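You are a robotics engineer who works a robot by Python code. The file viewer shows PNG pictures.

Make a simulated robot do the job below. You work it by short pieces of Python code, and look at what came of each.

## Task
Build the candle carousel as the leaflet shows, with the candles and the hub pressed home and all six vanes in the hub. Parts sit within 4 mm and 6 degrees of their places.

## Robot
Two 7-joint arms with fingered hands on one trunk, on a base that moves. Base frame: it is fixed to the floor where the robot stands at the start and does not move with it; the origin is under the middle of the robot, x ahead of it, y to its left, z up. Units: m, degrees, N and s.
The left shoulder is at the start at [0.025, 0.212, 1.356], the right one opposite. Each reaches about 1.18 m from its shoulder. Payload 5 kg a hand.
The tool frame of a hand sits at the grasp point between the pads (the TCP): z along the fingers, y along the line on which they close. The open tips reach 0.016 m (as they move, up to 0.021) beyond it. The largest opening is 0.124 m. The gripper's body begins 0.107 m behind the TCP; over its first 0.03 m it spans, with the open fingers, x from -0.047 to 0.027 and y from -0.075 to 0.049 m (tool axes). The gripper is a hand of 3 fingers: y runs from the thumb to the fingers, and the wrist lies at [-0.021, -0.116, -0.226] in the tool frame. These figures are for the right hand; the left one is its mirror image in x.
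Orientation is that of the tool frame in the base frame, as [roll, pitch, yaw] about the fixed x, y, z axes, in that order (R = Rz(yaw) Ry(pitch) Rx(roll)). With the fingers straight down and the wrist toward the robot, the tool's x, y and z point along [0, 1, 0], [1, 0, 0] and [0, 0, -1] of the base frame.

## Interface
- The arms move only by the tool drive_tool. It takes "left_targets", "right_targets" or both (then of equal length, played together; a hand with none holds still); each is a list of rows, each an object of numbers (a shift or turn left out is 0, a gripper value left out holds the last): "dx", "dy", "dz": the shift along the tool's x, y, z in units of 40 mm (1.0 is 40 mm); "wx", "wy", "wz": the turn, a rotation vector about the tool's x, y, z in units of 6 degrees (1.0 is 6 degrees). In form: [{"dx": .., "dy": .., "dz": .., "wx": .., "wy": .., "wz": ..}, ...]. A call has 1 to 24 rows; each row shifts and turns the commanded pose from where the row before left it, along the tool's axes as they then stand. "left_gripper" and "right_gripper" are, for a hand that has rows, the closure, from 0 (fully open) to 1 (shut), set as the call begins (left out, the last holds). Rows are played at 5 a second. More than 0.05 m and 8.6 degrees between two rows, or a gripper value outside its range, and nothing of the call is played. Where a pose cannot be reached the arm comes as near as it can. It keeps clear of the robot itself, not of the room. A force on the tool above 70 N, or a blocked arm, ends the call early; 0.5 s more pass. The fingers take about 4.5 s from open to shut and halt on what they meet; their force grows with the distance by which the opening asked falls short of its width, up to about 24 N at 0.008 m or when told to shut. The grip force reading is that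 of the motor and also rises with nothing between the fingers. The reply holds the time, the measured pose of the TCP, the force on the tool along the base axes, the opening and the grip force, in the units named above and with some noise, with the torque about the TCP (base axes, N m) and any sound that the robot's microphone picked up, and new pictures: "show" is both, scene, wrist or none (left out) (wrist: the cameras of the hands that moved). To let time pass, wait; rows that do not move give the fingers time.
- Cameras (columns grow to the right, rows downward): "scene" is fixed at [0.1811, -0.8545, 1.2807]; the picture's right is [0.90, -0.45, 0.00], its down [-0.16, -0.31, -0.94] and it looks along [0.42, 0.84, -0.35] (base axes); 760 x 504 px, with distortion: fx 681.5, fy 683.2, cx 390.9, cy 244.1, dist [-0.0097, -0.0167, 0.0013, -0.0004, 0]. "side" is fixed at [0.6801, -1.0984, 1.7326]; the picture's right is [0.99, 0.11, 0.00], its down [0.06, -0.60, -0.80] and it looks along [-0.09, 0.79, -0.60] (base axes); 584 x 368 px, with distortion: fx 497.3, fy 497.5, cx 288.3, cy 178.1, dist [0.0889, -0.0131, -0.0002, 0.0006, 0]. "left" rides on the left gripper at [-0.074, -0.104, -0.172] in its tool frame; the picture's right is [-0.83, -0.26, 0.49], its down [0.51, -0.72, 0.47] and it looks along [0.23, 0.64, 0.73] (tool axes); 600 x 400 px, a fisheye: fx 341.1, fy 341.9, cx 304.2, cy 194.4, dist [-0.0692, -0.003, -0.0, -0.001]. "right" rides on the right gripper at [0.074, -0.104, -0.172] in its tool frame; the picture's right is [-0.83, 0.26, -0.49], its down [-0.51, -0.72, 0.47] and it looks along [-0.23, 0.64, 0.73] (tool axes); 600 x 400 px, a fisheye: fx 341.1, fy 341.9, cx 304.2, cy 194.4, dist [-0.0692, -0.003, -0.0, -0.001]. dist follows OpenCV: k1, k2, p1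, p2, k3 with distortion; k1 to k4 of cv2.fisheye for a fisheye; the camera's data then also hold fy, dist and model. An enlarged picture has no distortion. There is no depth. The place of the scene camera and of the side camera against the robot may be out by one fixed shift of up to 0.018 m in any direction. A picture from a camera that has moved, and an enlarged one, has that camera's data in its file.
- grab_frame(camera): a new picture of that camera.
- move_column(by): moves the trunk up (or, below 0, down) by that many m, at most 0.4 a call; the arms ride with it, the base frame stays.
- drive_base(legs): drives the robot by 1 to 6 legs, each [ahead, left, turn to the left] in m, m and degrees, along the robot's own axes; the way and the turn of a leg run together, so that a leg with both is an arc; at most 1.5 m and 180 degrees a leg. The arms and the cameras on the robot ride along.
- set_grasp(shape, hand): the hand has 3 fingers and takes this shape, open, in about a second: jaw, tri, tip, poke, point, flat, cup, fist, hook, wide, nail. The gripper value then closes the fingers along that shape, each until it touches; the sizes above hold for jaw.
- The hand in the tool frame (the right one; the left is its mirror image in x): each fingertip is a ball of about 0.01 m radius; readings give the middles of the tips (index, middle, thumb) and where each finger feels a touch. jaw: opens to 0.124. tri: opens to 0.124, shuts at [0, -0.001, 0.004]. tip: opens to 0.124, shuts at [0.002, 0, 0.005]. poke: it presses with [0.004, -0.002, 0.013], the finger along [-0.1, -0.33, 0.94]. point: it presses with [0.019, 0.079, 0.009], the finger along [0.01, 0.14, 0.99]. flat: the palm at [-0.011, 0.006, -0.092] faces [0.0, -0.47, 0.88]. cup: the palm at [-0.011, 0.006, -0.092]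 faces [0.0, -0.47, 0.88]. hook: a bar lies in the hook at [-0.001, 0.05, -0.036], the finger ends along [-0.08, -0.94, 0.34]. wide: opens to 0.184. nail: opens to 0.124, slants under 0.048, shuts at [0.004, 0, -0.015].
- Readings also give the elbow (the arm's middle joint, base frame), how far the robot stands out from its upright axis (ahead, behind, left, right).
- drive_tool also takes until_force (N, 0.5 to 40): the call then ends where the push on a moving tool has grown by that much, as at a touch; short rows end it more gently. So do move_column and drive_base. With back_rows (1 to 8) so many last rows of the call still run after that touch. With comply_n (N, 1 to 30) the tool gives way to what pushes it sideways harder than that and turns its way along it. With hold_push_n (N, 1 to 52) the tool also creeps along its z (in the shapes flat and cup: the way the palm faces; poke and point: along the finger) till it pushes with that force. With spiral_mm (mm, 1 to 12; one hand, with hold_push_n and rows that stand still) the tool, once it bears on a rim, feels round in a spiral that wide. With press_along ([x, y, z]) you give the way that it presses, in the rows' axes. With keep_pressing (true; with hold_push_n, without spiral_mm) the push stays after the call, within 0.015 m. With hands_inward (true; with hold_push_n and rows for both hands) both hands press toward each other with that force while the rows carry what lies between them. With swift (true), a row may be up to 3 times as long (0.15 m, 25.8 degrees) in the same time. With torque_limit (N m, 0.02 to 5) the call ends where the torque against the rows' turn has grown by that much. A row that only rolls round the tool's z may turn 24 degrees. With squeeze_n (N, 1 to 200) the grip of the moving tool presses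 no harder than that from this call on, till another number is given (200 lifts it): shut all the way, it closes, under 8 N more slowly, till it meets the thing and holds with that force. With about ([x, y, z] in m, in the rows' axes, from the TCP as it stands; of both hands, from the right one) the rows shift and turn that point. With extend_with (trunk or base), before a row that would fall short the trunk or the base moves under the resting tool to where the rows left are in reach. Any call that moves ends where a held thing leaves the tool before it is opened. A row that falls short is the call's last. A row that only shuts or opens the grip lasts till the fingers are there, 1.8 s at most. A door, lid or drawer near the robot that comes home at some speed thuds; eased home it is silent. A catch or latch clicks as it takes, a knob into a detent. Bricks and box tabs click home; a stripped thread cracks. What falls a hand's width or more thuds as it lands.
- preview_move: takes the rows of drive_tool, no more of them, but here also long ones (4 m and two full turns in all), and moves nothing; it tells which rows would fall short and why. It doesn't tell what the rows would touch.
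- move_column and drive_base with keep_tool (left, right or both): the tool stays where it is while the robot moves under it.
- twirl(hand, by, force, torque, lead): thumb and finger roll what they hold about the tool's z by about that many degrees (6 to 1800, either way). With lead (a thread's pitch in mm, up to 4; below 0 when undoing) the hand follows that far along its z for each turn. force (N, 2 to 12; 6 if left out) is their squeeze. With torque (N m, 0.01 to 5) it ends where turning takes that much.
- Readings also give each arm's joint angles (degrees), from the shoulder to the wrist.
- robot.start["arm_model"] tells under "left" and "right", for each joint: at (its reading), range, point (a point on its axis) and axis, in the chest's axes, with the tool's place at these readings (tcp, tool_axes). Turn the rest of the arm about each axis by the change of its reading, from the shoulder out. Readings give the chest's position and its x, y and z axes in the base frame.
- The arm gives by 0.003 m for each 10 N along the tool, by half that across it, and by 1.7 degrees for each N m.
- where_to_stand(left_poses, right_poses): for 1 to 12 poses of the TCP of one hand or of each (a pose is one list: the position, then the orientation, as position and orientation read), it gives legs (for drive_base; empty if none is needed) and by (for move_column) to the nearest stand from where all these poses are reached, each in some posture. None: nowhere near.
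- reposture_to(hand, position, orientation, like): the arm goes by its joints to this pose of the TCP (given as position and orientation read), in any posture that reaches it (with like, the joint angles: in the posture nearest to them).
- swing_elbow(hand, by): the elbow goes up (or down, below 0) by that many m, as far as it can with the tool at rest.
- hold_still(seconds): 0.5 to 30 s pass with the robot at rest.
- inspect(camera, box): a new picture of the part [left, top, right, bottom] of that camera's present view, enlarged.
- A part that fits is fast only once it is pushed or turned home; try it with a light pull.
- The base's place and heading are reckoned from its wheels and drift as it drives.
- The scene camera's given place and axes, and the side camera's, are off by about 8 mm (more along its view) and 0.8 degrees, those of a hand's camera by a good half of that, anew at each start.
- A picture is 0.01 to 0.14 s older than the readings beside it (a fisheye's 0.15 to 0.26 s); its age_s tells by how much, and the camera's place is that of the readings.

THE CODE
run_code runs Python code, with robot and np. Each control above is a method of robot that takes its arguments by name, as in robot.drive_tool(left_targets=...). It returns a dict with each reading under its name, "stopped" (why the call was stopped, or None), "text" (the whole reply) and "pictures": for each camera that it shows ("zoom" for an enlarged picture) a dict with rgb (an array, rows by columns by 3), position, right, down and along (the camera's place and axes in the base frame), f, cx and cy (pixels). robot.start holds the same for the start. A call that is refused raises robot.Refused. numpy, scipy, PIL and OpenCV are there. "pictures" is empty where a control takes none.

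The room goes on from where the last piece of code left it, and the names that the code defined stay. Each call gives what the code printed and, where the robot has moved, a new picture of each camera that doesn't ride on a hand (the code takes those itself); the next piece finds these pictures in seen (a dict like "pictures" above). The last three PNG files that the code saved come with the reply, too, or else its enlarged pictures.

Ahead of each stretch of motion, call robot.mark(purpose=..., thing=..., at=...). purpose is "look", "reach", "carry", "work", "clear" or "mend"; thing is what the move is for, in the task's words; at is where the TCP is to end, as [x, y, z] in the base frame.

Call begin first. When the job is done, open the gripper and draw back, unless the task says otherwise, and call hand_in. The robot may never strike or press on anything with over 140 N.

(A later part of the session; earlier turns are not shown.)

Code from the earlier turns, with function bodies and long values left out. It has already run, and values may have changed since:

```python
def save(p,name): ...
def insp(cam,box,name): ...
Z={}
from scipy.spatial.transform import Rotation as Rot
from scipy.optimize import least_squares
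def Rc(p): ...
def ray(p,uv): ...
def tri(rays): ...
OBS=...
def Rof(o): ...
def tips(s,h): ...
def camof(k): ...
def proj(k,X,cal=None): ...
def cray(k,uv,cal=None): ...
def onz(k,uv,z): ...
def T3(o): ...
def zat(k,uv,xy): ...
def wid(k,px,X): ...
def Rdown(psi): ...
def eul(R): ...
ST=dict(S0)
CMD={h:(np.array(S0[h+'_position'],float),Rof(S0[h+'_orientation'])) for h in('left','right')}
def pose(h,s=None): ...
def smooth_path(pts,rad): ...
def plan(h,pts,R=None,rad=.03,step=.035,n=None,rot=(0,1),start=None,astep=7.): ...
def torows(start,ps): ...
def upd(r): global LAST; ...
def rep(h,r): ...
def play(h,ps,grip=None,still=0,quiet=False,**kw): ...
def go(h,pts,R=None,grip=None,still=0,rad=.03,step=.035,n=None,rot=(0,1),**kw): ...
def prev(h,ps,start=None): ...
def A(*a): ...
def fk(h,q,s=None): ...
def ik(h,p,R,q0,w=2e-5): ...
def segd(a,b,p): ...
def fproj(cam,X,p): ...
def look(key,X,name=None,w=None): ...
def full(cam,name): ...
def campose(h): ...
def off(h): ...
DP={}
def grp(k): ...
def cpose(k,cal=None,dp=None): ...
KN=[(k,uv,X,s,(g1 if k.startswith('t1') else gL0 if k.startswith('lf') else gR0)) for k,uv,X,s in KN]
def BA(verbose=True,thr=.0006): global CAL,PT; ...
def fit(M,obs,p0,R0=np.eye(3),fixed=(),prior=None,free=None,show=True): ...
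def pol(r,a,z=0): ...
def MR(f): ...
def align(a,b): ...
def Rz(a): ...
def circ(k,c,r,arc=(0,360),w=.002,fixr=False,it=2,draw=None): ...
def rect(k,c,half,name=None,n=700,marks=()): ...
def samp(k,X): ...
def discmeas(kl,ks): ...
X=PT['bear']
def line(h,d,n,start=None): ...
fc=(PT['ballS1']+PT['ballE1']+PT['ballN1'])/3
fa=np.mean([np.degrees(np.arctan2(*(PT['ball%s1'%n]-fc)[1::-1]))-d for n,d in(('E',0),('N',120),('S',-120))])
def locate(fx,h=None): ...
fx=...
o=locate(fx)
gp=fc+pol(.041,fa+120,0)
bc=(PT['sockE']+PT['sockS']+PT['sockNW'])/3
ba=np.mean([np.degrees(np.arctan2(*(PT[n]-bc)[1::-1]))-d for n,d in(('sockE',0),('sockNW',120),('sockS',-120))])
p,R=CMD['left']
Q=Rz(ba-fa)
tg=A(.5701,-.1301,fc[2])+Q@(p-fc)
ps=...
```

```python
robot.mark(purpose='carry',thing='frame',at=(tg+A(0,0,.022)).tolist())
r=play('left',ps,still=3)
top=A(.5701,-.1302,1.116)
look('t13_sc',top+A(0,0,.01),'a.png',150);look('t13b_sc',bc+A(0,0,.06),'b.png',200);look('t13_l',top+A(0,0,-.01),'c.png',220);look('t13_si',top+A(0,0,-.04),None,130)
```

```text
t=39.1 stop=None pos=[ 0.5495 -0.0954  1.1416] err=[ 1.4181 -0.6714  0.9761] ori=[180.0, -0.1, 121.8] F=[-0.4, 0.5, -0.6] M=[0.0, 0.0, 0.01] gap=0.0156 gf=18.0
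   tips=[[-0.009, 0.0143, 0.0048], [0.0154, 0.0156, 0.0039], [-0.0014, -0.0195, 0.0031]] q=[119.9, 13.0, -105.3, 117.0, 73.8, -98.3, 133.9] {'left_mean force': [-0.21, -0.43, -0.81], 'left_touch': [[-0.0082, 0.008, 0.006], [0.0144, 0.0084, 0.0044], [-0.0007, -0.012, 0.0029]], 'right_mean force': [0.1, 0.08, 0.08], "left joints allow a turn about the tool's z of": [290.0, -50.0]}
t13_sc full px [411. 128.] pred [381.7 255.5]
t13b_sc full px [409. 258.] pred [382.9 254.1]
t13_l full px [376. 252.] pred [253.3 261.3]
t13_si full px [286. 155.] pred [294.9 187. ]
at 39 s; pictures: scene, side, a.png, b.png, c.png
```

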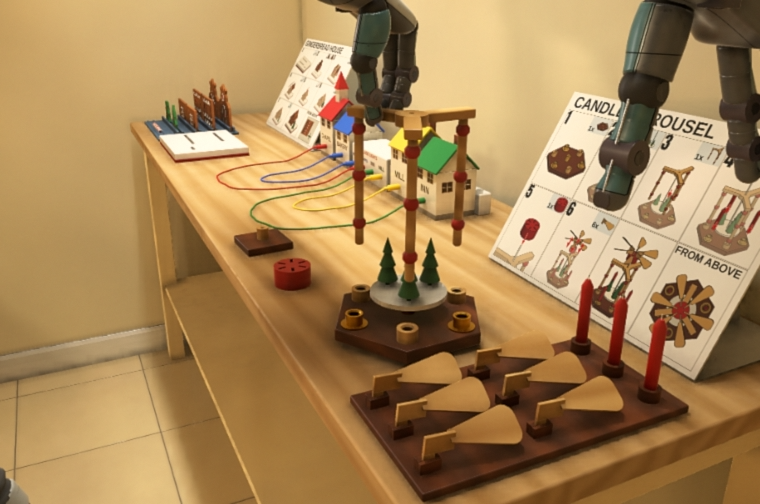

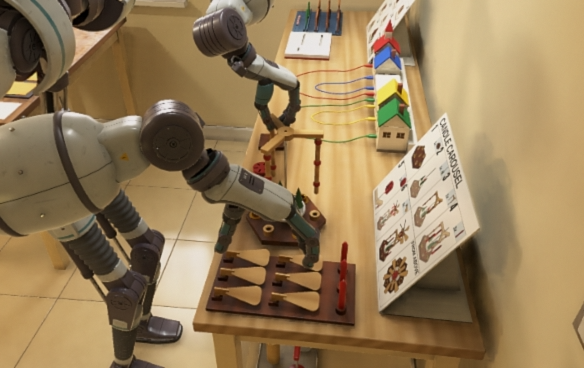

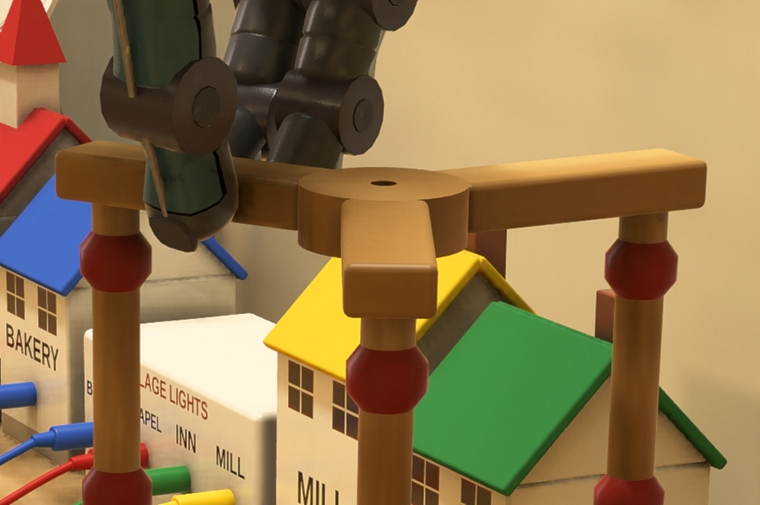

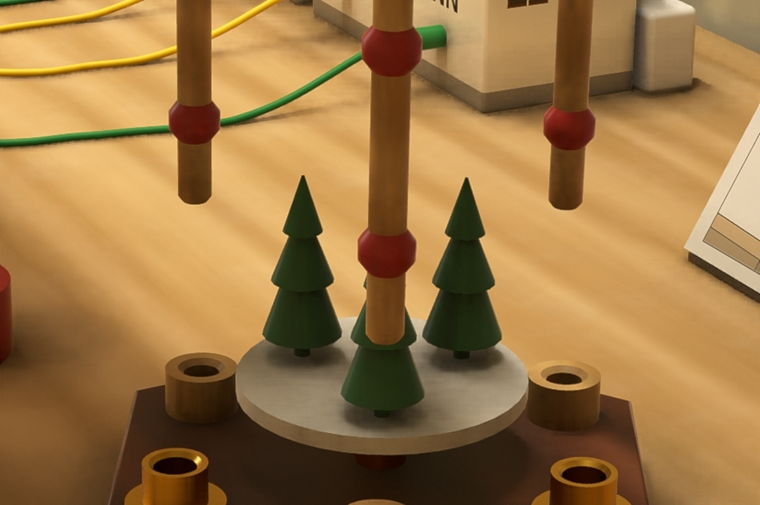

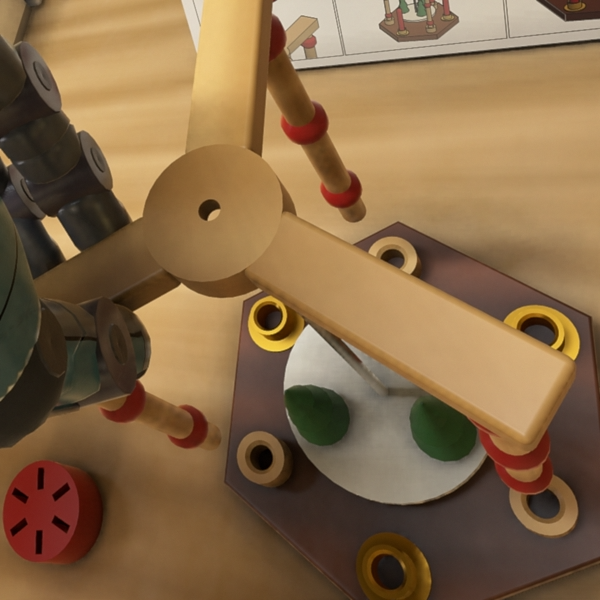

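```python
print(ST['left_elbow'])
MF={n:Rz(-fa)@(PT[n]-fc) for n in('ballS1','ballS2','ballE1','ballE2','ballN1','ballN2','frhole')}
def cpix(k,c,r,w=.003,arc=(0,360)):
    c2,r2,q=circ(k,c,r,arc,w=w,it=3); print('  circ',k,c2,round(r2*1000,2),q); return proj(k,c2)
fx=[('sockNW','t13_l',cpix('t13_l',PT['sockNW'],.013,.002)),('cupN','t13_l',cpix('t13_l',PT['cupN'],.011,.002)),('sockS','t13_l',cpix('t13_l',PT['sockS'],.013,.002))]
ob=[('frhole','t13_sc',(383.5,183)),('frhole','t13_l',(209.5,210.5)),('ballN1','t13b_sc',(194.5,122)),('ballE1','t13b_sc',(569.5,127.5)),('ballS1','t13b_sc',(387,251.5)),('ballS2','t13b_sc',(392,50)),('ballE1','t13_l',(341,189)),('ballE2','t13_l',(304.5,123)),('ballN1','t13_l',(187,426))]
p,R,_=fit(MF,ob,top+A(0,0,.027),Rz(ba),fixed=fx)
print(proj('t13_si',p),proj('t13_si',top),proj('t13_si',p+R@MF['ballE1']));save(Z['t13_si'],'a.png')
```

```text
[0.4773, 0.2869, 1.4934]
  circ t13_l [ 0.5316 -0.0674  0.8993] 13.03 1.0
  circ t13_l [ 0.6066 -0.0615  0.8996] 10.27 0.58
  circ t13_l [ 0.5353 -0.197   0.8994] 13.06 0.94
  res cupN t13_l [ 1.1 -0.9 -0. ]
p [ 0.5705 -0.1299  1.1429] eul [ 1.25 -0.27  3.16] free [] sd mm [0.26 0.37 0.17] deg [0.09 0.08 0.09] dp [array([-1.2,  0.4,  0.8])]
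[295.1063  77.8365] [294.5167 122.8025] [434.6017 316.0409]
at 39 s; pictures: a.png
```

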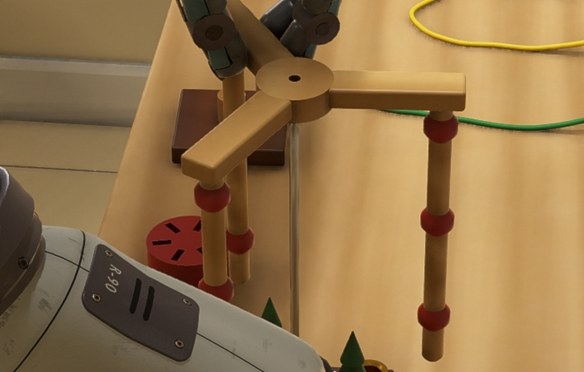

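```python
Q=Rz(ba+.1)@R.T; pc,Rc_=CMD['left']
t1=A(.5701,-.1302,p[2]-.009)+Q@(pc-p)
ps=plan('left',[t1],Q@Rc_,n=3); ps+=line('left',A(-.0004,0,-.05),10,ps[-1]); ps+=line('left',A(0,0,-.015),5,ps[-1]); ps+=line('left',A(0,0,-.009),6,ps[-1])
def guarded(h,ps,f,**kw):
    st=CMD[h]; dz=pose(h)[0][2]-st[0][2]
    r=play(h,ps,until_force=f,**kw)
    if r['stopped']:
        z=pose(h)[0][2]-dz; P=np.array([st[0]]+[q[0] for q in ps]); o=np.argsort(P[:,2])
        j=int(np.argmin(np.abs(P[1:,2]-z))); CMD[h]=(A(np.interp(z,P[o,2],P[o,0]),np.interp(z,P[o,2],P[o,1]),z),ps[j][1])
    print('travel z mm',round((CMD[h][0][2]-st[0][2])*1000,1),'cmd',CMD[h][0]); return r
r=guarded('left',ps,4)
look('t14_sc',bc+A(0,0,.1),'a.png',360);look('t14b_sc',bc+A(0,0,.0),'b.png',170);look('t14_l',top+A(0,0,-.09),'c.png',240)
```

```text
t=44.1 stop=stopped in row 23 (left hand): the force on the tool changed by as much as was asked; the commanded pose now lies on the row's line, as far along as the tool got pos=[ 0.5489 -0.0945  1.0626] err=[0.7098 0.0554 5.674 ] ori=[-179.4, 1.0, 120.6] F=[1.3, -0.3, 0.3] M=[0.01, -0.01, -0.01] gap=0.0146 gf=17.8
   tips=[[-0.009, 0.0143, 0.0048], [0.0154, 0.0156, 0.0039], [-0.0014, -0.0195, 0.0031]] q=[114.3, 12.4, -109.9, 117.3, 66.2, -95.1, 136.8] {'left_touch': [[-0.009, 0.0083, 0.0049], [0.0142, 0.0076, 0.0047], [-0.0015, -0.012, 0.0029]], "left joints allow a turn about the tool's z of": [100.0, -40.0], 'stopped in row 23 (left hand)': "the force on the tool changed by as much as was asked; the commanded pose now lies on the row's line, as far along as the tool got"}
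travel z mm -79.0 cmd [ 0.5482 -0.0946  1.0616]
t14_sc full px [409. 228.] pred [380.1 254.3]
t14b_sc full px [408. 301.] pred [380.5 253.4]
t14_l full px [376. 251.] pred [246.9 257.3]
at 44 s; pictures: scene, side, a.png, b.png, c.png
```

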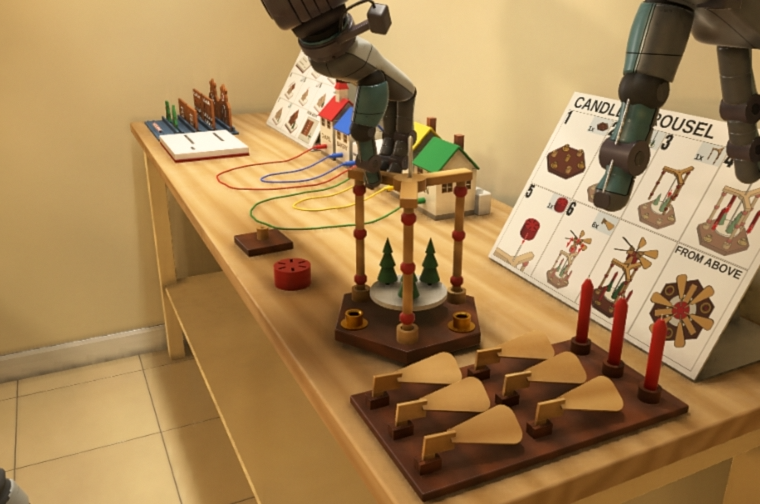

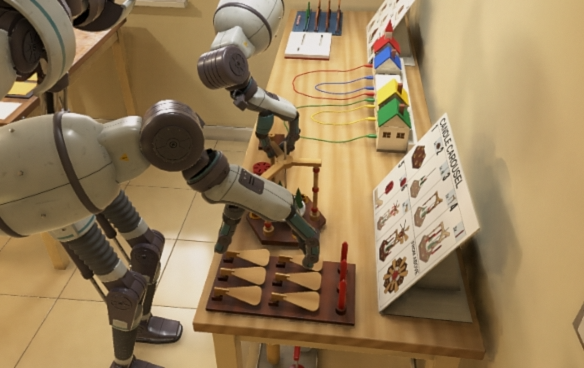

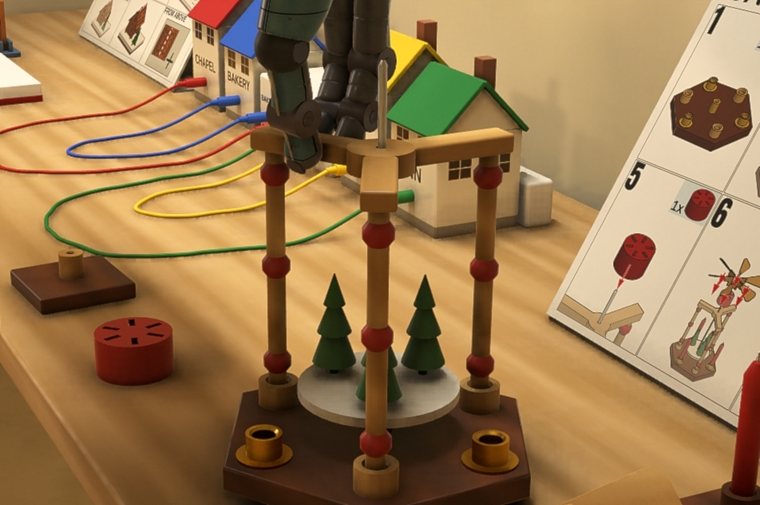

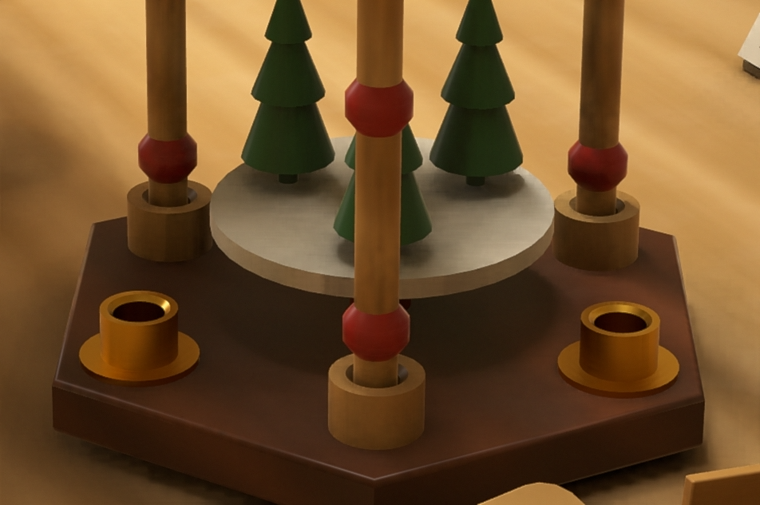

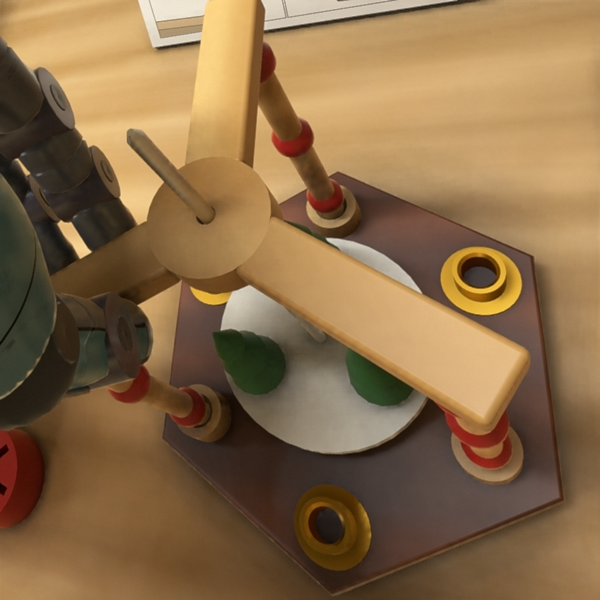

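```python
robot.mark(purpose='clear',thing='frame',at=[.56,.40,1.15])
r=play('left',[],grip=.7,still=2)
p=CMD['left'][0]
r=go('left',[p+A(-.004,.006,.075),A(.56,.40,1.15)],Rdown(-35),rad=.04,rot=(.15,1),grip=.3,still=2)
print(ST['left_elbow'])
look('t15_sc',bc+A(0,0,.1),'a.png',360);look('t15_l',bc+A(0,0,.1),'b.png',170);look('c_sc',A(.72,-.35,.925),'c.png',220)
def Ry(a): return Rot.from_euler('y',a,degrees=True).as_matrix()
def Rt(psi,b): return Rdown(psi)@Ry(b)
c1,c2,c3=[A(*PT['wick%d'%i][:2],.945) for i in(1,2,3)]
cu={n:A(*PT[n][:2],.957) for n in('cupSE','cupW','cupN')}
prev('right',[(c3+A(0,0,.05),Rt(32,35)),(c3,Rt(32,35)),(c3+A(0,0,.08),Rt(32,35)),(cu['cupSE'],Rt(32,35)),(cu['cupSE']+A(.03,-.05,.08),Rt(32,35)),(c2+A(0,0,.06),Rt(110,-35)),(c2,Rt(110,-35)),(c2+A(0,0,.07),Rt(110,-35)),(A(.45,-.25,1.02),Rt(100,-35)),(cu['cupW'],Rt(100,-35)),(A(.45,-.25,1.02),Rt(100,-35)),(c1,Rt(75,-35)),(c1+A(0,0,.22),Rt(75,-35)),(cu['cupN']+A(0,0,.2),Rt(-20,-35)),(cu['cupN'],Rt(-20,-35))])
```

```text
t=45.7 stop=None pos=[ 0.5496 -0.0947  1.0633] err=[ 1.4098 -0.1446  1.6761] ori=[-179.5, 0.8, 120.4] F=[0.3, 0.7, 0.1] M=[0.0, -0.04, -0.04] gap=0.0387 gf=0.1
   tips=[[-0.0092, 0.028, 0.0048], [0.0163, 0.0281, 0.0043], [0.0, -0.0286, 0.0036]] q=[114.3, 12.3, -109.8, 117.1, 66.3, -95.1, 136.7] {'left_mean force': [0.24, 0.21, 0.38], 'right_mean force': [0.28, -0.23, -0.02], "left joints allow a turn about the tool's z of": [100.0, -40.0]}
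t=50.0 stop=None pos=[0.5599 0.4008 1.1531] err=[-0.1  0.8  3.1] ori=[-179.8, 0.0, 54.9] F=[-0.2, -0.3, 0.0] M=[0.01, -0.01, -0.01] gap=0.0827 gf=0.0
   tips=[[-0.0097, 0.0535, 0.005], [0.0164, 0.0527, 0.0054], [0.0001, -0.0538, 0.0026]] q=[126.5, 86.7, -112.1, 119.0, 94.5, -54.3, -3.7] {'left_mean force': [-0.26, 0.16, 0.24], 'right_mean force': [-0.24, -0.23, -0.3], "left joints allow a turn about the tool's z of": [180.0, -160.0]}
[0.083, 0.6858, 1.3684]
t15_sc full px [409. 228.] pred [380.1 254.3]
t15_l full px [503.   6.] pred [217.  219.5]
c_sc full px [619. 331.] pred [379.8 253.2]
every row is in reach
right fingertips at the last pose, as now bent (base frame): [[0.676, -0.081, 0.949], [0.669, -0.101, 0.962], [0.539, -0.038, 0.955]]
at 50 s; pictures: scene, side, a.png, b.png, c.png
```

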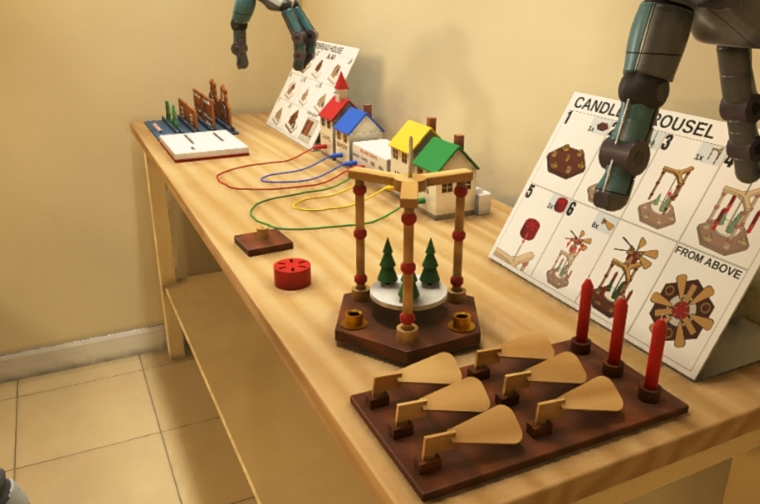

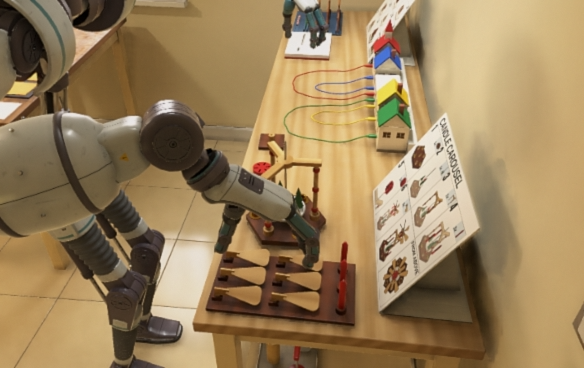

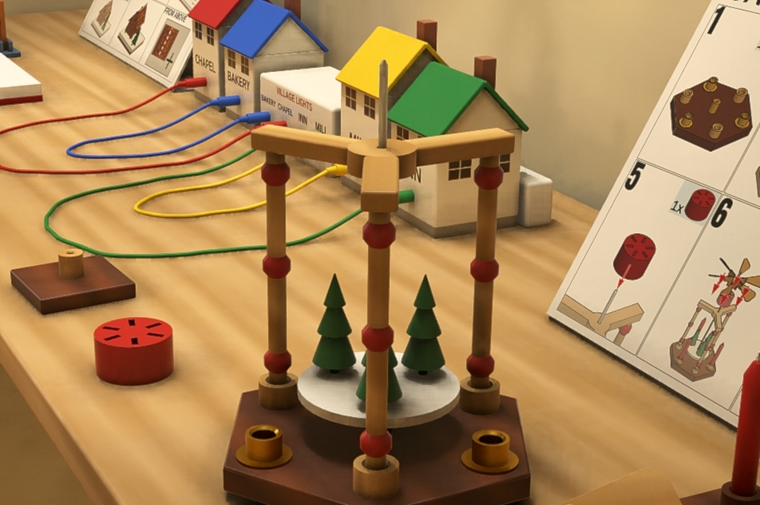

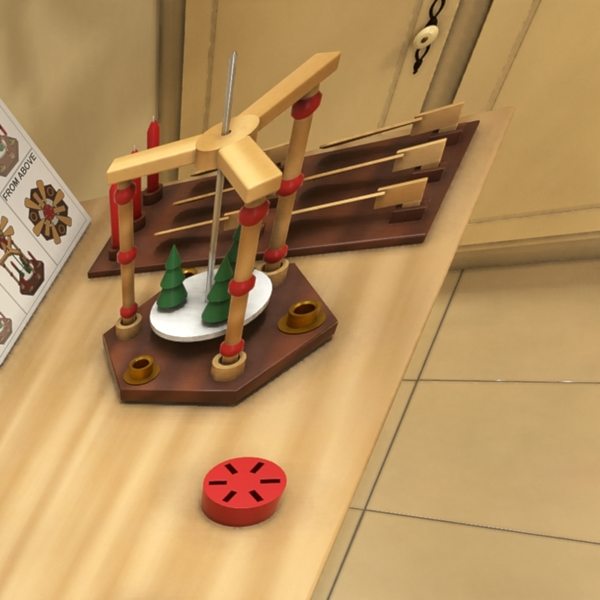

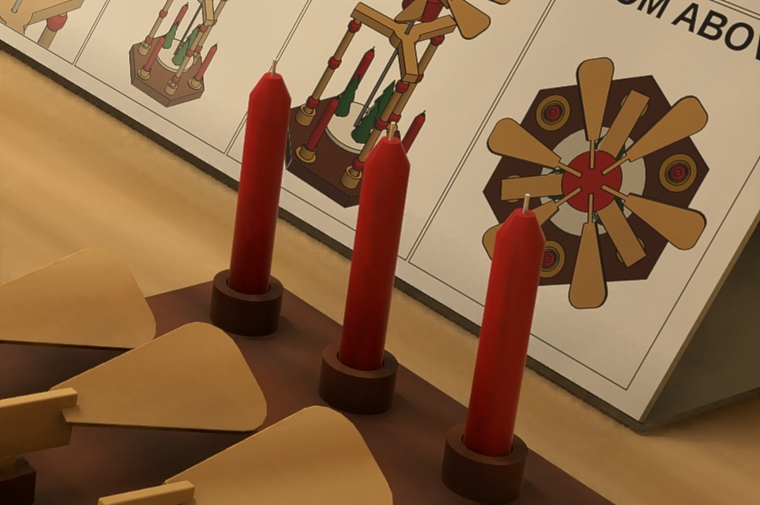

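```python
PIN=A(.002,-.001,.004)
def tcp_for(X,R): return np.array(X)-R@PIN
Rg=Rt(32,35); c3=A(*PT['wick3'][:2],.943); g=tcp_for(c3,Rg)-A(-.001,0,0)
robot.mark(purpose='reach',thing='candle',at=g.tolist())
r=robot.set_grasp(shape='tip',hand='right');upd(r)
r=go('right',[g-Rg[:,2]*.03+A(0,0,.035),g],Rg,grip=.76,rad=.04,step=.022,rot=(0,.75),still=2)
print(ST['right_elbow'])
look('t16_r',c3,'a.png',200);look('t16_sc',c3-A(0,0,.01),'b.png',230);full('right','c.png')
for n in('wick1','wick2','wick3','traySE'):print(n,proj('t16_r',PT[n]))
P,R=campose('right');print(proj('t16_r',P+np.array(ST['right_fingertips'])@R.T),proj('t16_sc',P+np.array(ST['right_fingertips'])@R.T))
```

```text
t=55.4 stop=None pos=[ 0.7234 -0.4078  0.9441] err=[ 1.1068 -0.2231 -1.0295] ori=[179.9, -35.0, 122.0] F=[0.0, 0.3, -0.1] M=[0.01, -0.03, -0.02] gap=0.0288 gf=0.0
   tips=[[0.0025, 0.0246, 0.0053], [-0.0134, -0.0032, -0.0555], [0.0, -0.0262, 0.0041]] q=[49.3, 43.7, -18.8, 65.3, 93.4, -81.9, -25.1] {'left_mean force': [-0.06, 0.33, -0.01], 'right_mean force': [0.07, 0.02, 0.09], "right joints allow a turn about the tool's z of": [170.0, -50.0]}
[0.2632, -0.5349, 1.0938]
t16_r full px [300. 260.] pred [303.4 272.7]
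t16_sc full px [657. 347.] pred [417.3 252.5]
wick1 [ 30.3451 -30.2474]
wick2 [144.4153  69.8689]
wick3 [292.3069 201.6446]
traySE [461.0785 403.9676]
[[333.9338 187.4564]
 [532.8566 217.4949]
 [287.993  376.4489]] [[441.4972 193.392 ]
 [609.9463 149.1991]
 [415.9641 262.7634]]
at 55 s; pictures: scene, side, a.png, b.png, c.png
```

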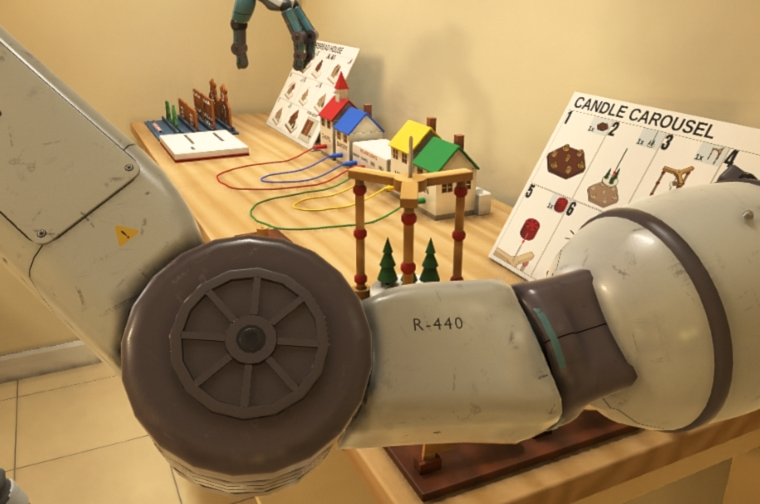

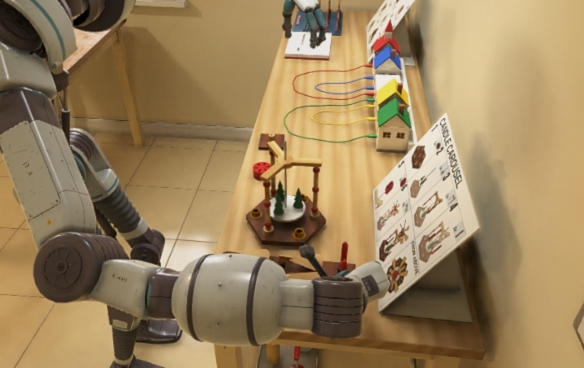

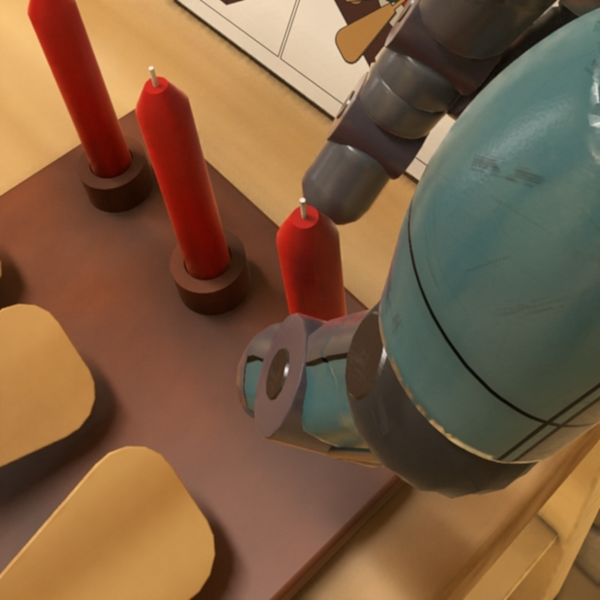

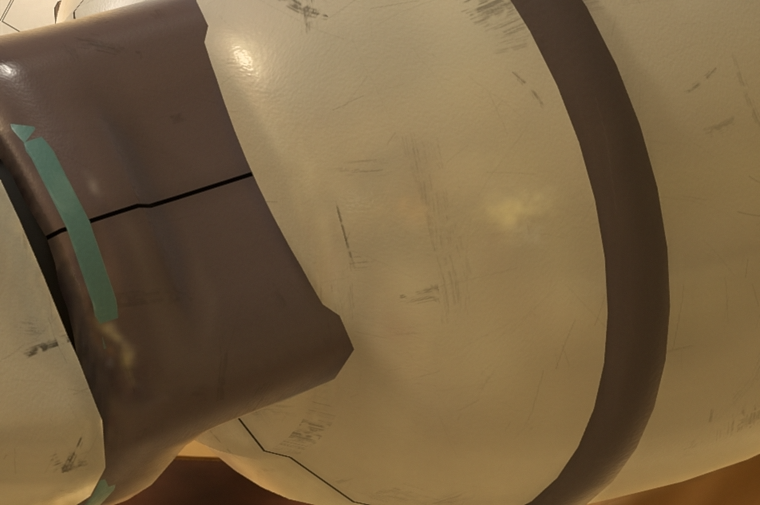

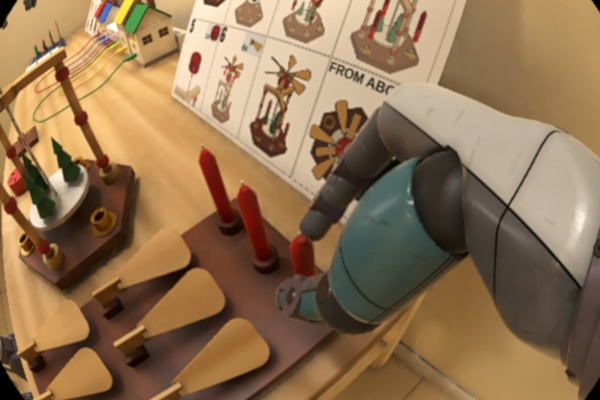

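```python
look('t16b_r',PT['cupSE']+A(-.02,.02,.02),'a.png',130); look('t16_si',bc+A(0,0,.03),'b.png',110);look('t16c_r',A(.72,-.325,.93),'c.png',150)
for n in('cupSE','sockS','sockE','cupW'):print(n,proj('t16b_r',PT[n]))
for n in('wick1','wick2','wick3'):print(n,proj('t16c_r',PT[n]))
for n in('cupSE','cupW'): print(circ('t16_si',PT[n],.011,w=.0015),circ('t14b_sc',PT[n],.011,w=.0015),circ('base_sc',PT[n],.011,w=.0015),PT[n])
```

```text
t16b_r full px [ 72. 203.] pred [383.1 292.9]
t16_si full px [286. 203.] pred [295.2 188.6]
t16c_r full px [234. 204.] pred [325.4 296.4]
cupSE [476.4612 321.7037]
sockS [272.0318 433.1796]
sockE [505.5011 208.7041]
cupW [130.0614 400.6355]
wick1 [188.8488  78.3586]
wick2 [347.2002 217.3393]
wick3 [552.5022 400.2694]
(array([ 0.6102, -0.1968,  0.8994]), np.float64(0.011036096020921664), 0.99) (array([ 0.6101, -0.1968,  0.8994]), np.float64(0.011052464296312752), 0.98) (array([ 0.6102, -0.1968,  0.8994]), np.float64(0.011036324743743739), 0.99) [ 0.6101 -0.1967  0.8994]
(array([ 0.4916, -0.1324,  0.8995]), np.float64(0.011021644701702218), 0.94) (array([ 0.4914, -0.1327,  0.8995]), np.float64(0.01106200028845251), 0.97) (array([ 0.4914, -0.1327,  0.8995]), np.float64(0.011053271161981923), 0.97) [ 0.4913 -0.1322  0.8995]
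at 55 s; pictures: a.png, b.png, c.png
```

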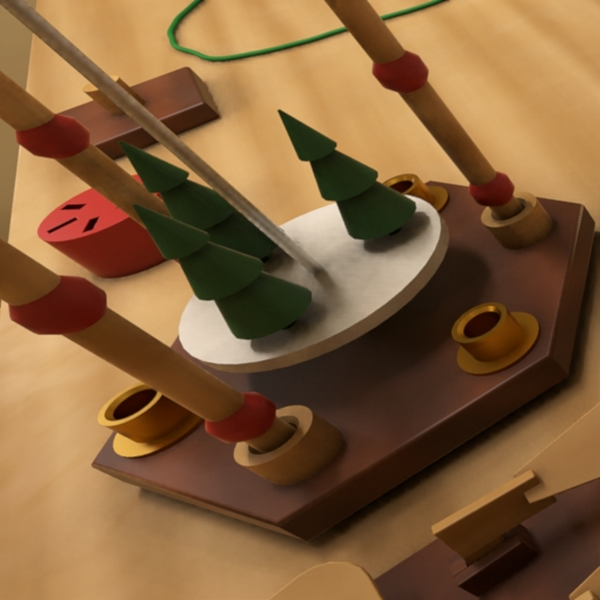

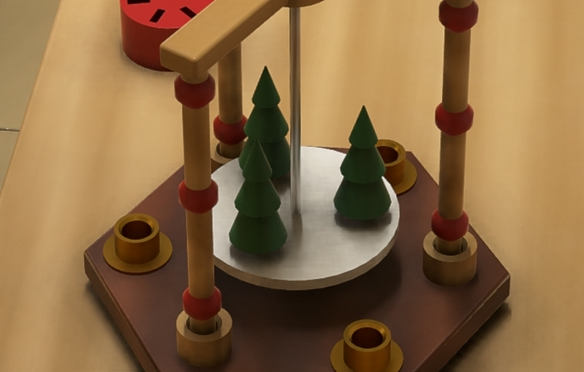

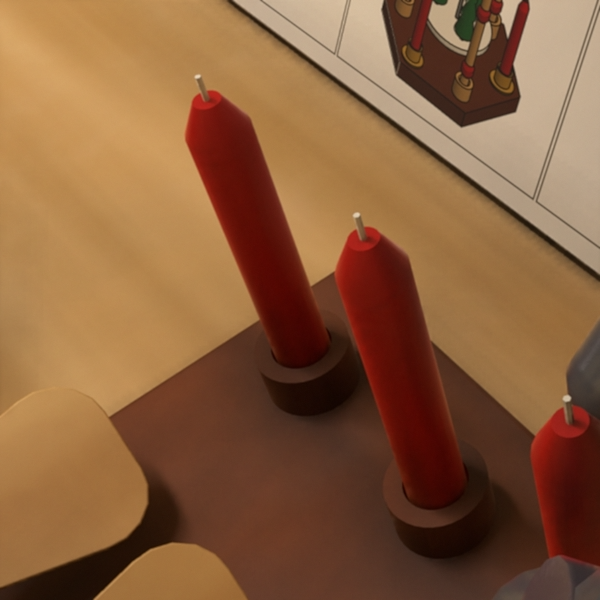

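```python
for n,uv in dict(wick1=(198,76.5),wick2=(357,215.5),wick3=(567.5,398.5)).items(): OBS[n].append(('t16c_r',uv))
OBS['cupSE']+=[('t16b_r',tuple(cpix('t16b_r',onz('t16b_r',(480,321.5),.8994),.011,.0015))),('t16_si',tuple(cpix('t16_si',PT['cupSE'],.011,.0015)))]
OBS['cupW']=[o for o in OBS['cupW'] if o[0]!='t7_l']+[('t16_si',tuple(cpix('t16_si',PT['cupW'],.011,.0015))),('t16b_r',tuple(cpix('t16b_r',onz('t16b_r',(132,401),.8994),.011,.0015)))]
OBS['hexS'].append(('t16b_r',(277,527)))
P,R=campose('right'); tt=P+np.array(ST['right_fingertips'])@R.T
KN.append(('t16_r',(339.5,187),tt[0],.0005,grp('t16_r')))
BA(False)
for n in('wick1','wick2','wick3','cupSE','cupW','cupN','bear'):print(n,PT[n])
P=P+DP[grp('t16_r')][:3]; print('true-cmd',P-CMD['right'][0]); print(R.T@(A(*PT['wick3'][:2],.943)-P))
```

```text
circ t16b_r [ 0.611  -0.198   0.8994] 11.07 0.99
  circ t16_si [ 0.6102 -0.1968  0.8994] 11.04 0.99
  circ t16_si [ 0.4916 -0.1324  0.8995] 11.02 0.94
  circ t16b_r [ 0.4919 -0.1334  0.8994] 11.16 0.91
 res cupN base_si [-0.   0.7 -0. ]
 res sockE base_l0 [-0.3 -0.1  0.5]
 res hexS base_si [0.6 0.1 0. ]
 res hexS t16b_r [-0.3 -0.9  0. ]
 res tree2 rot_si [0.4 1.2 0.2]
 res ballS2 fr_si [-0.1 -0.9 -0. ]
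 res ballN2 t10_l [ 0.9  0.1 -0.1]
 res wick2 tray_si [ 0.1  0.9 -0.2]
 res traySE tray_si [-0.9 -0.3  0.2]
 res KN lf_sc [-0.6 -0.5  0. ]
 res KN lf_sc [0.2 0.6 0.1]
 res KN rf_sc [ 1.   0.8 -0.4]
 res KN rf_si [ 0.2 -1.1  0.2]
 res KN rf_si [-0.7 -0.9  0.2]
 res KN lf_si [ 1.   0.4 -0.1]
 res KN rf_r0 [ 0.3  1.1 -0. ]
 res KN rt_r0 [ 0.8 -1.5  1. ]
 res KN t1_sc [-0.4 -1.  -0.3]
 res KN t1_sc [ 0.6 -0.6 -0. ]
 res KN t1_l [ 0.5  0.7 -0.1]
 res KN t1_si [1.1 0.1 0.1]
 res KN t1_si [-0.4 -1.1 -0.2]
 res KN t16_r [-0.7 -0.   0. ]
scene [ 5.0248 -6.5219 12.7196] [-0.1935 -0.207  -0.4111] 0.00046
side [ 0.254  -5.7505 -3.9737] [0.2029 0.047  0.0552] -0.00028
left [-0.6796  0.4482 -1.6956] [-0.17    0.004  -0.0764] -0.00027
right [-0.0533  4.1441  4.0041] [-0.3347 -0.0852  0.114 ] 0.00032
[0.3567 0.2312 1.2636] [ 1.1 -0.2  0. ] [-0.02 -0.    0.01]
[0.3579 0.2308 1.3034] [-0.7 -1.7  0.3] [ 0.02  0.01 -0.02]
[ 0.4358 -0.1293  1.298 ] [ 0.8  0.6 -0.6] [0.   0.   0.02]
[ 0.4783 -0.4534  1.3302] [-1.3 -0.6  0.4] [-0.01  0.01 -0.02]
[0.5829 0.0652 1.2536] [-0.1 -0.  -0.4] [ 0.   -0.   -0.01]
[ 0.6547 -0.4962  1.128 ] [-0.3  1.3 -0.5] [-0.   -0.02  0.02]
[ 0.7537 -0.0252  1.3025] [0.3 0.3 0.7] [-0.   -0.01 -0.01]
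wick1 [ 0.7208 -0.2932  0.9715]
wick2 [ 0.7198 -0.3493  0.9715]
wick3 [ 0.7189 -0.4051  0.9714]
cupSE [ 0.6107 -0.197   0.8995]
cupW [ 0.4921 -0.1326  0.8995]
cupN [ 0.6069 -0.0618  0.8996]
bear [ 0.5701 -0.1304  0.9058]
true-cmd [-0.0003 -0.0005  0.0002]
[ 0.0021 -0.0011  0.0043]
at 55 s; pictures: none, as the robot has not moved
```

```python
r=play('right',[],grip=1,still=2,squeeze_n=22)
look('t17_r',c3,'c.png',200)
assert .009<r['right_finger_gap']<.017 and r['right_touch'][0] and r['right_touch'][2]
p,R=CMD['right']; tg=p+A(*(PT['cupSE']-c3)[:2],.044)
robot.mark(purpose='carry',thing='candle',at=(tg-A(0,0,.032)).tolist())
r=go('right',[p+A(0,0,.075),p+A(-.06,.05,.078),tg+A(0,0,.03),tg],rad=[.035,.04,.025],step=.025,still=3)
X=PT['cupSE']
look('t18_r',X+A(0,0,.04),'a.png',200);look('t18_si',X+A(0,0,.03),'b.png');look('t18_l',X+A(0,0,.05),'c.png',90)
```

```text
t=57.3 stop=None pos=[ 0.723  -0.4082  0.9441] err=[ 0.7068 -0.6231 -1.0295] ori=[180.0, -35.0, 121.9] F=[-0.9, -1.1, -0.5] M=[-0.09, 0.07, 0.03] gap=0.0085 gf=22.5
   tips=[[0.0075, 0.0137, 0.005], [-0.0136, -0.0051, -0.0672], [-0.0002, -0.0127, 0.0024]] q=[49.3, 43.8, -18.9, 65.4, 93.3, -81.9, -25.0] {'left_mean force': [-0.11, 0.17, -0.08], 'right_mean force': [-0.33, -0.2, 0.19], 'right_touch': [[0.0046, 0.008, 0.0046], None, [0.0015, -0.0056, 0.0046]], "right joints allow a turn about the tool's z of": [170.0, -50.0]}
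t17_r full px [300. 260.] pred [303.1 272.7]
Traceback (most recent call last):
  File "code45", line 3, in <module>
    assert .009<r['right_finger_gap']<.017 and r['right_touch'][0] and r['right_touch'][2]
           ^^^^^^^^^^^^^^^^^^^^^^^^^^^^^^^^^^^^^^^^^^^^^^^^^^^^^^^^^^^^^^^^^^^^^^^^^^^^^^^
AssertionError
at 57 s; pictures: scene, side, c.png
```

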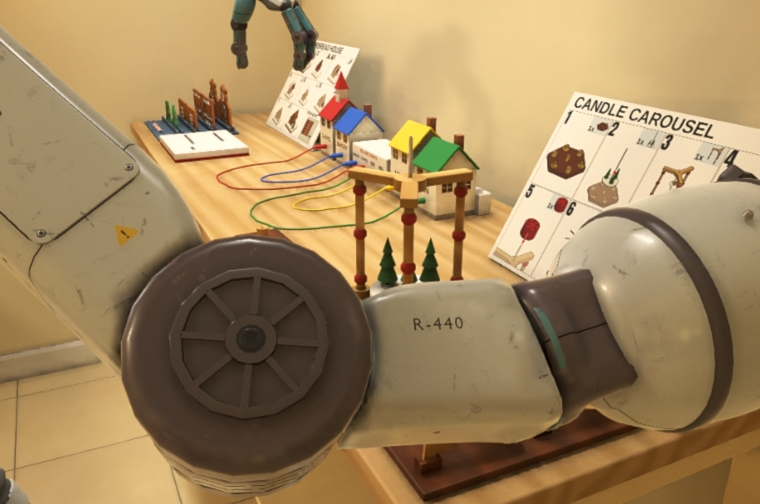

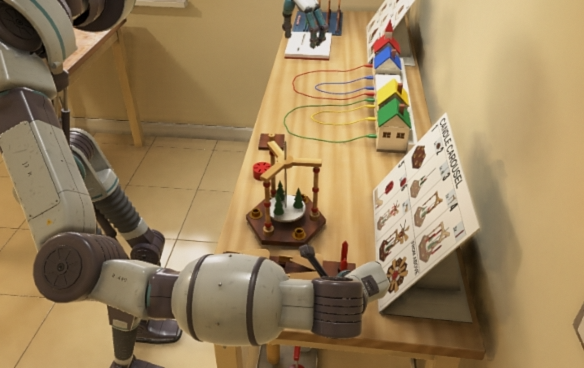

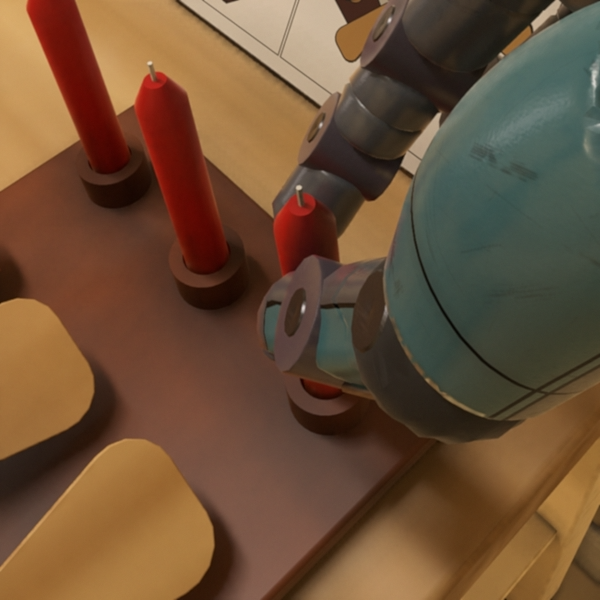

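```python
p,R=CMD['right']; tg=p+A(*(PT['cupSE']-c3)[:2],.044)
robot.mark(purpose='carry',thing='candle',at=(tg-A(0,0,.032)).tolist())
r=go('right',[p+A(0,0,.075),p+A(-.06,.05,.078),tg+A(0,0,.03),tg],rad=[.035,.04,.025],step=.022,still=3,squeeze_n=15,grip=1)
X=PT['cupSE']
look('t18_r',X+A(0,0,.04),'a.png',200);look('t18_si',X+A(0,0,.03),'b.png');look('t18_l',X+A(0,0,.05),'c.png',90)
```

```text
t=61.7 stop=None pos=[ 0.6163 -0.1995  0.9898] err=[1.6786 0.3319 0.6705] ori=[179.9, -35.0, 122.0] F=[-0.4, 1.3, -0.6] M=[0.0, -0.04, 0.01] gap=0.0078 gf=15.1
   tips=[[0.0036, 0.0143, 0.0049], [-0.0132, -0.0029, -0.0711], [0.0006, -0.0139, 0.0026]] q=[36.2, 45.1, -20.8, 103.3, 85.4, -70.7, 4.6] {'left_mean force': [0.12, 0.43, 0.21], 'right_mean force': [0.31, -0.21, -0.07], 'right_touch': [[0.0024, 0.0083, 0.0042], None, [0.0023, -0.0061, 0.004]], "right joints allow a turn about the tool's z of": [170.0, -170.0]}
t18_r full px [307. 295.] pred [297.9 252.5]
t18_si full px [299. 222.] pred [297.3 186.4]
t18_l full px [493.   7.] pred [282.8 172.5]
at 62 s; pictures: scene, side, a.png, b.png, c.png
```

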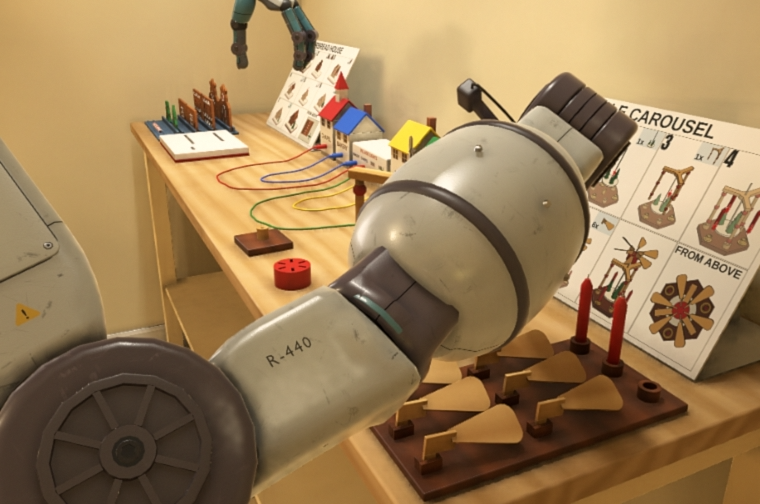

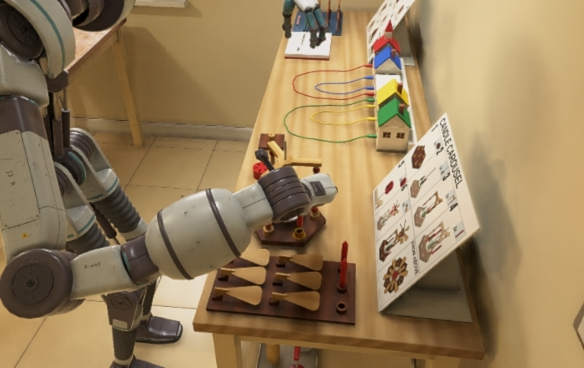

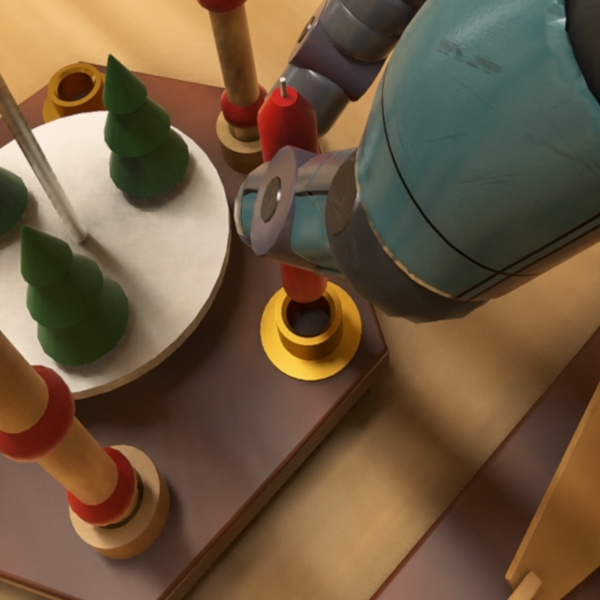

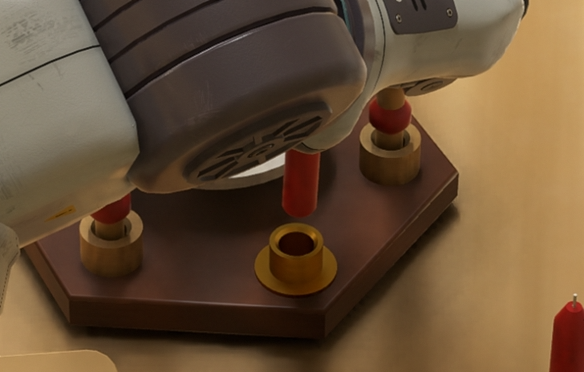

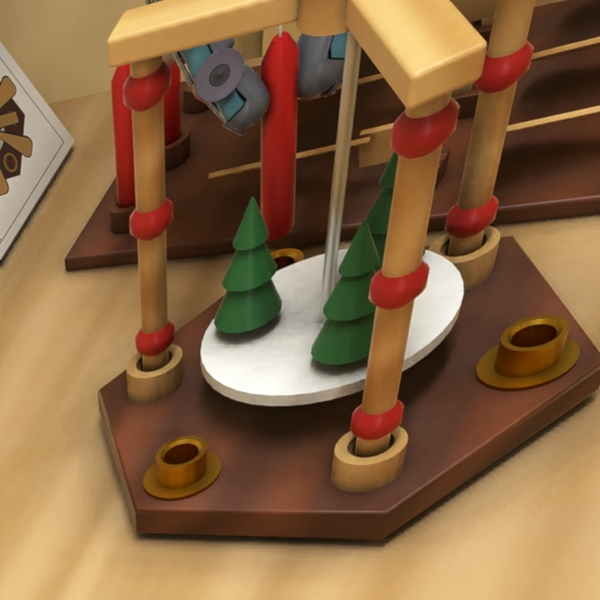

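```python
def hexp(n): return PT[n]
fl=[('cupN','t18_l',cpix('t18_l',onz('t18_l',(180.5,452),.8995),.011,.0015)),('cupW','t18_l',cpix('t18_l',onz('t18_l',(534,333),.8995),.011,.0015))]
fr=[('cupSE','t18_r',cpix('t18_r',onz('t18_r',(311,316),.8995),.011,.0012)),('cupN','t18_r',cpix('t18_r',onz('t18_r',(75,84),.8995),.011,.0015))]
MC=dict(bot=A(0,0,0),wick=A(0,0,.0998))
ob=[('wick','t18_r',(282.5,79.5)),('bot','t18_r',(305,285),.0005),('bot','t18_si',(300,206)),('bot','t18_l',(276,232),.0005),('wick','t18_l',(281.5,22),.001)]
p,R,_=fit(MC,ob,X+A(0,0,.015),fixed=fl+fr,prior=lambda p,R,f:R[1,0]/.01)
print((p-X)*1000,R[:,2])
look('t18z_r',X+A(0,0,.008),'a.png',70);print(proj('t18z_r',p),proj('t18z_r',X))
```

```text
circ t18_l [ 0.6072 -0.064   0.8995] 11.03 0.94
  circ t18_l [ 0.4919 -0.1353  0.8995] 11.04 0.89
  circ t18_r [ 0.6104 -0.1983  0.8995] 10.93 0.93
  circ t18_r [ 0.6068 -0.0634  0.8995] 11.0 0.89
  res bot t18_r [ 0.1 -0.5  0.2]
  res wick t18_l [-0.4 -0.3 -0. ]
p [ 0.6118 -0.1961  0.9178] eul [-1.13  1.88  0.  ] free [] sd mm [0.33 0.45 0.44] deg [0.33 0.27 0.57] dp [array([ 0.3,  0.5, -1.2]), array([0.1, 1. , 0.7])]
[ 1.0886  0.9377 18.2966] [0.0328 0.0198 0.9993]
t18z_r full px [310. 311.] pred [309.1 296.8]
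[304.8994 248.2175] [313.1093 323.6972]
at 62 s; pictures: a.png
```

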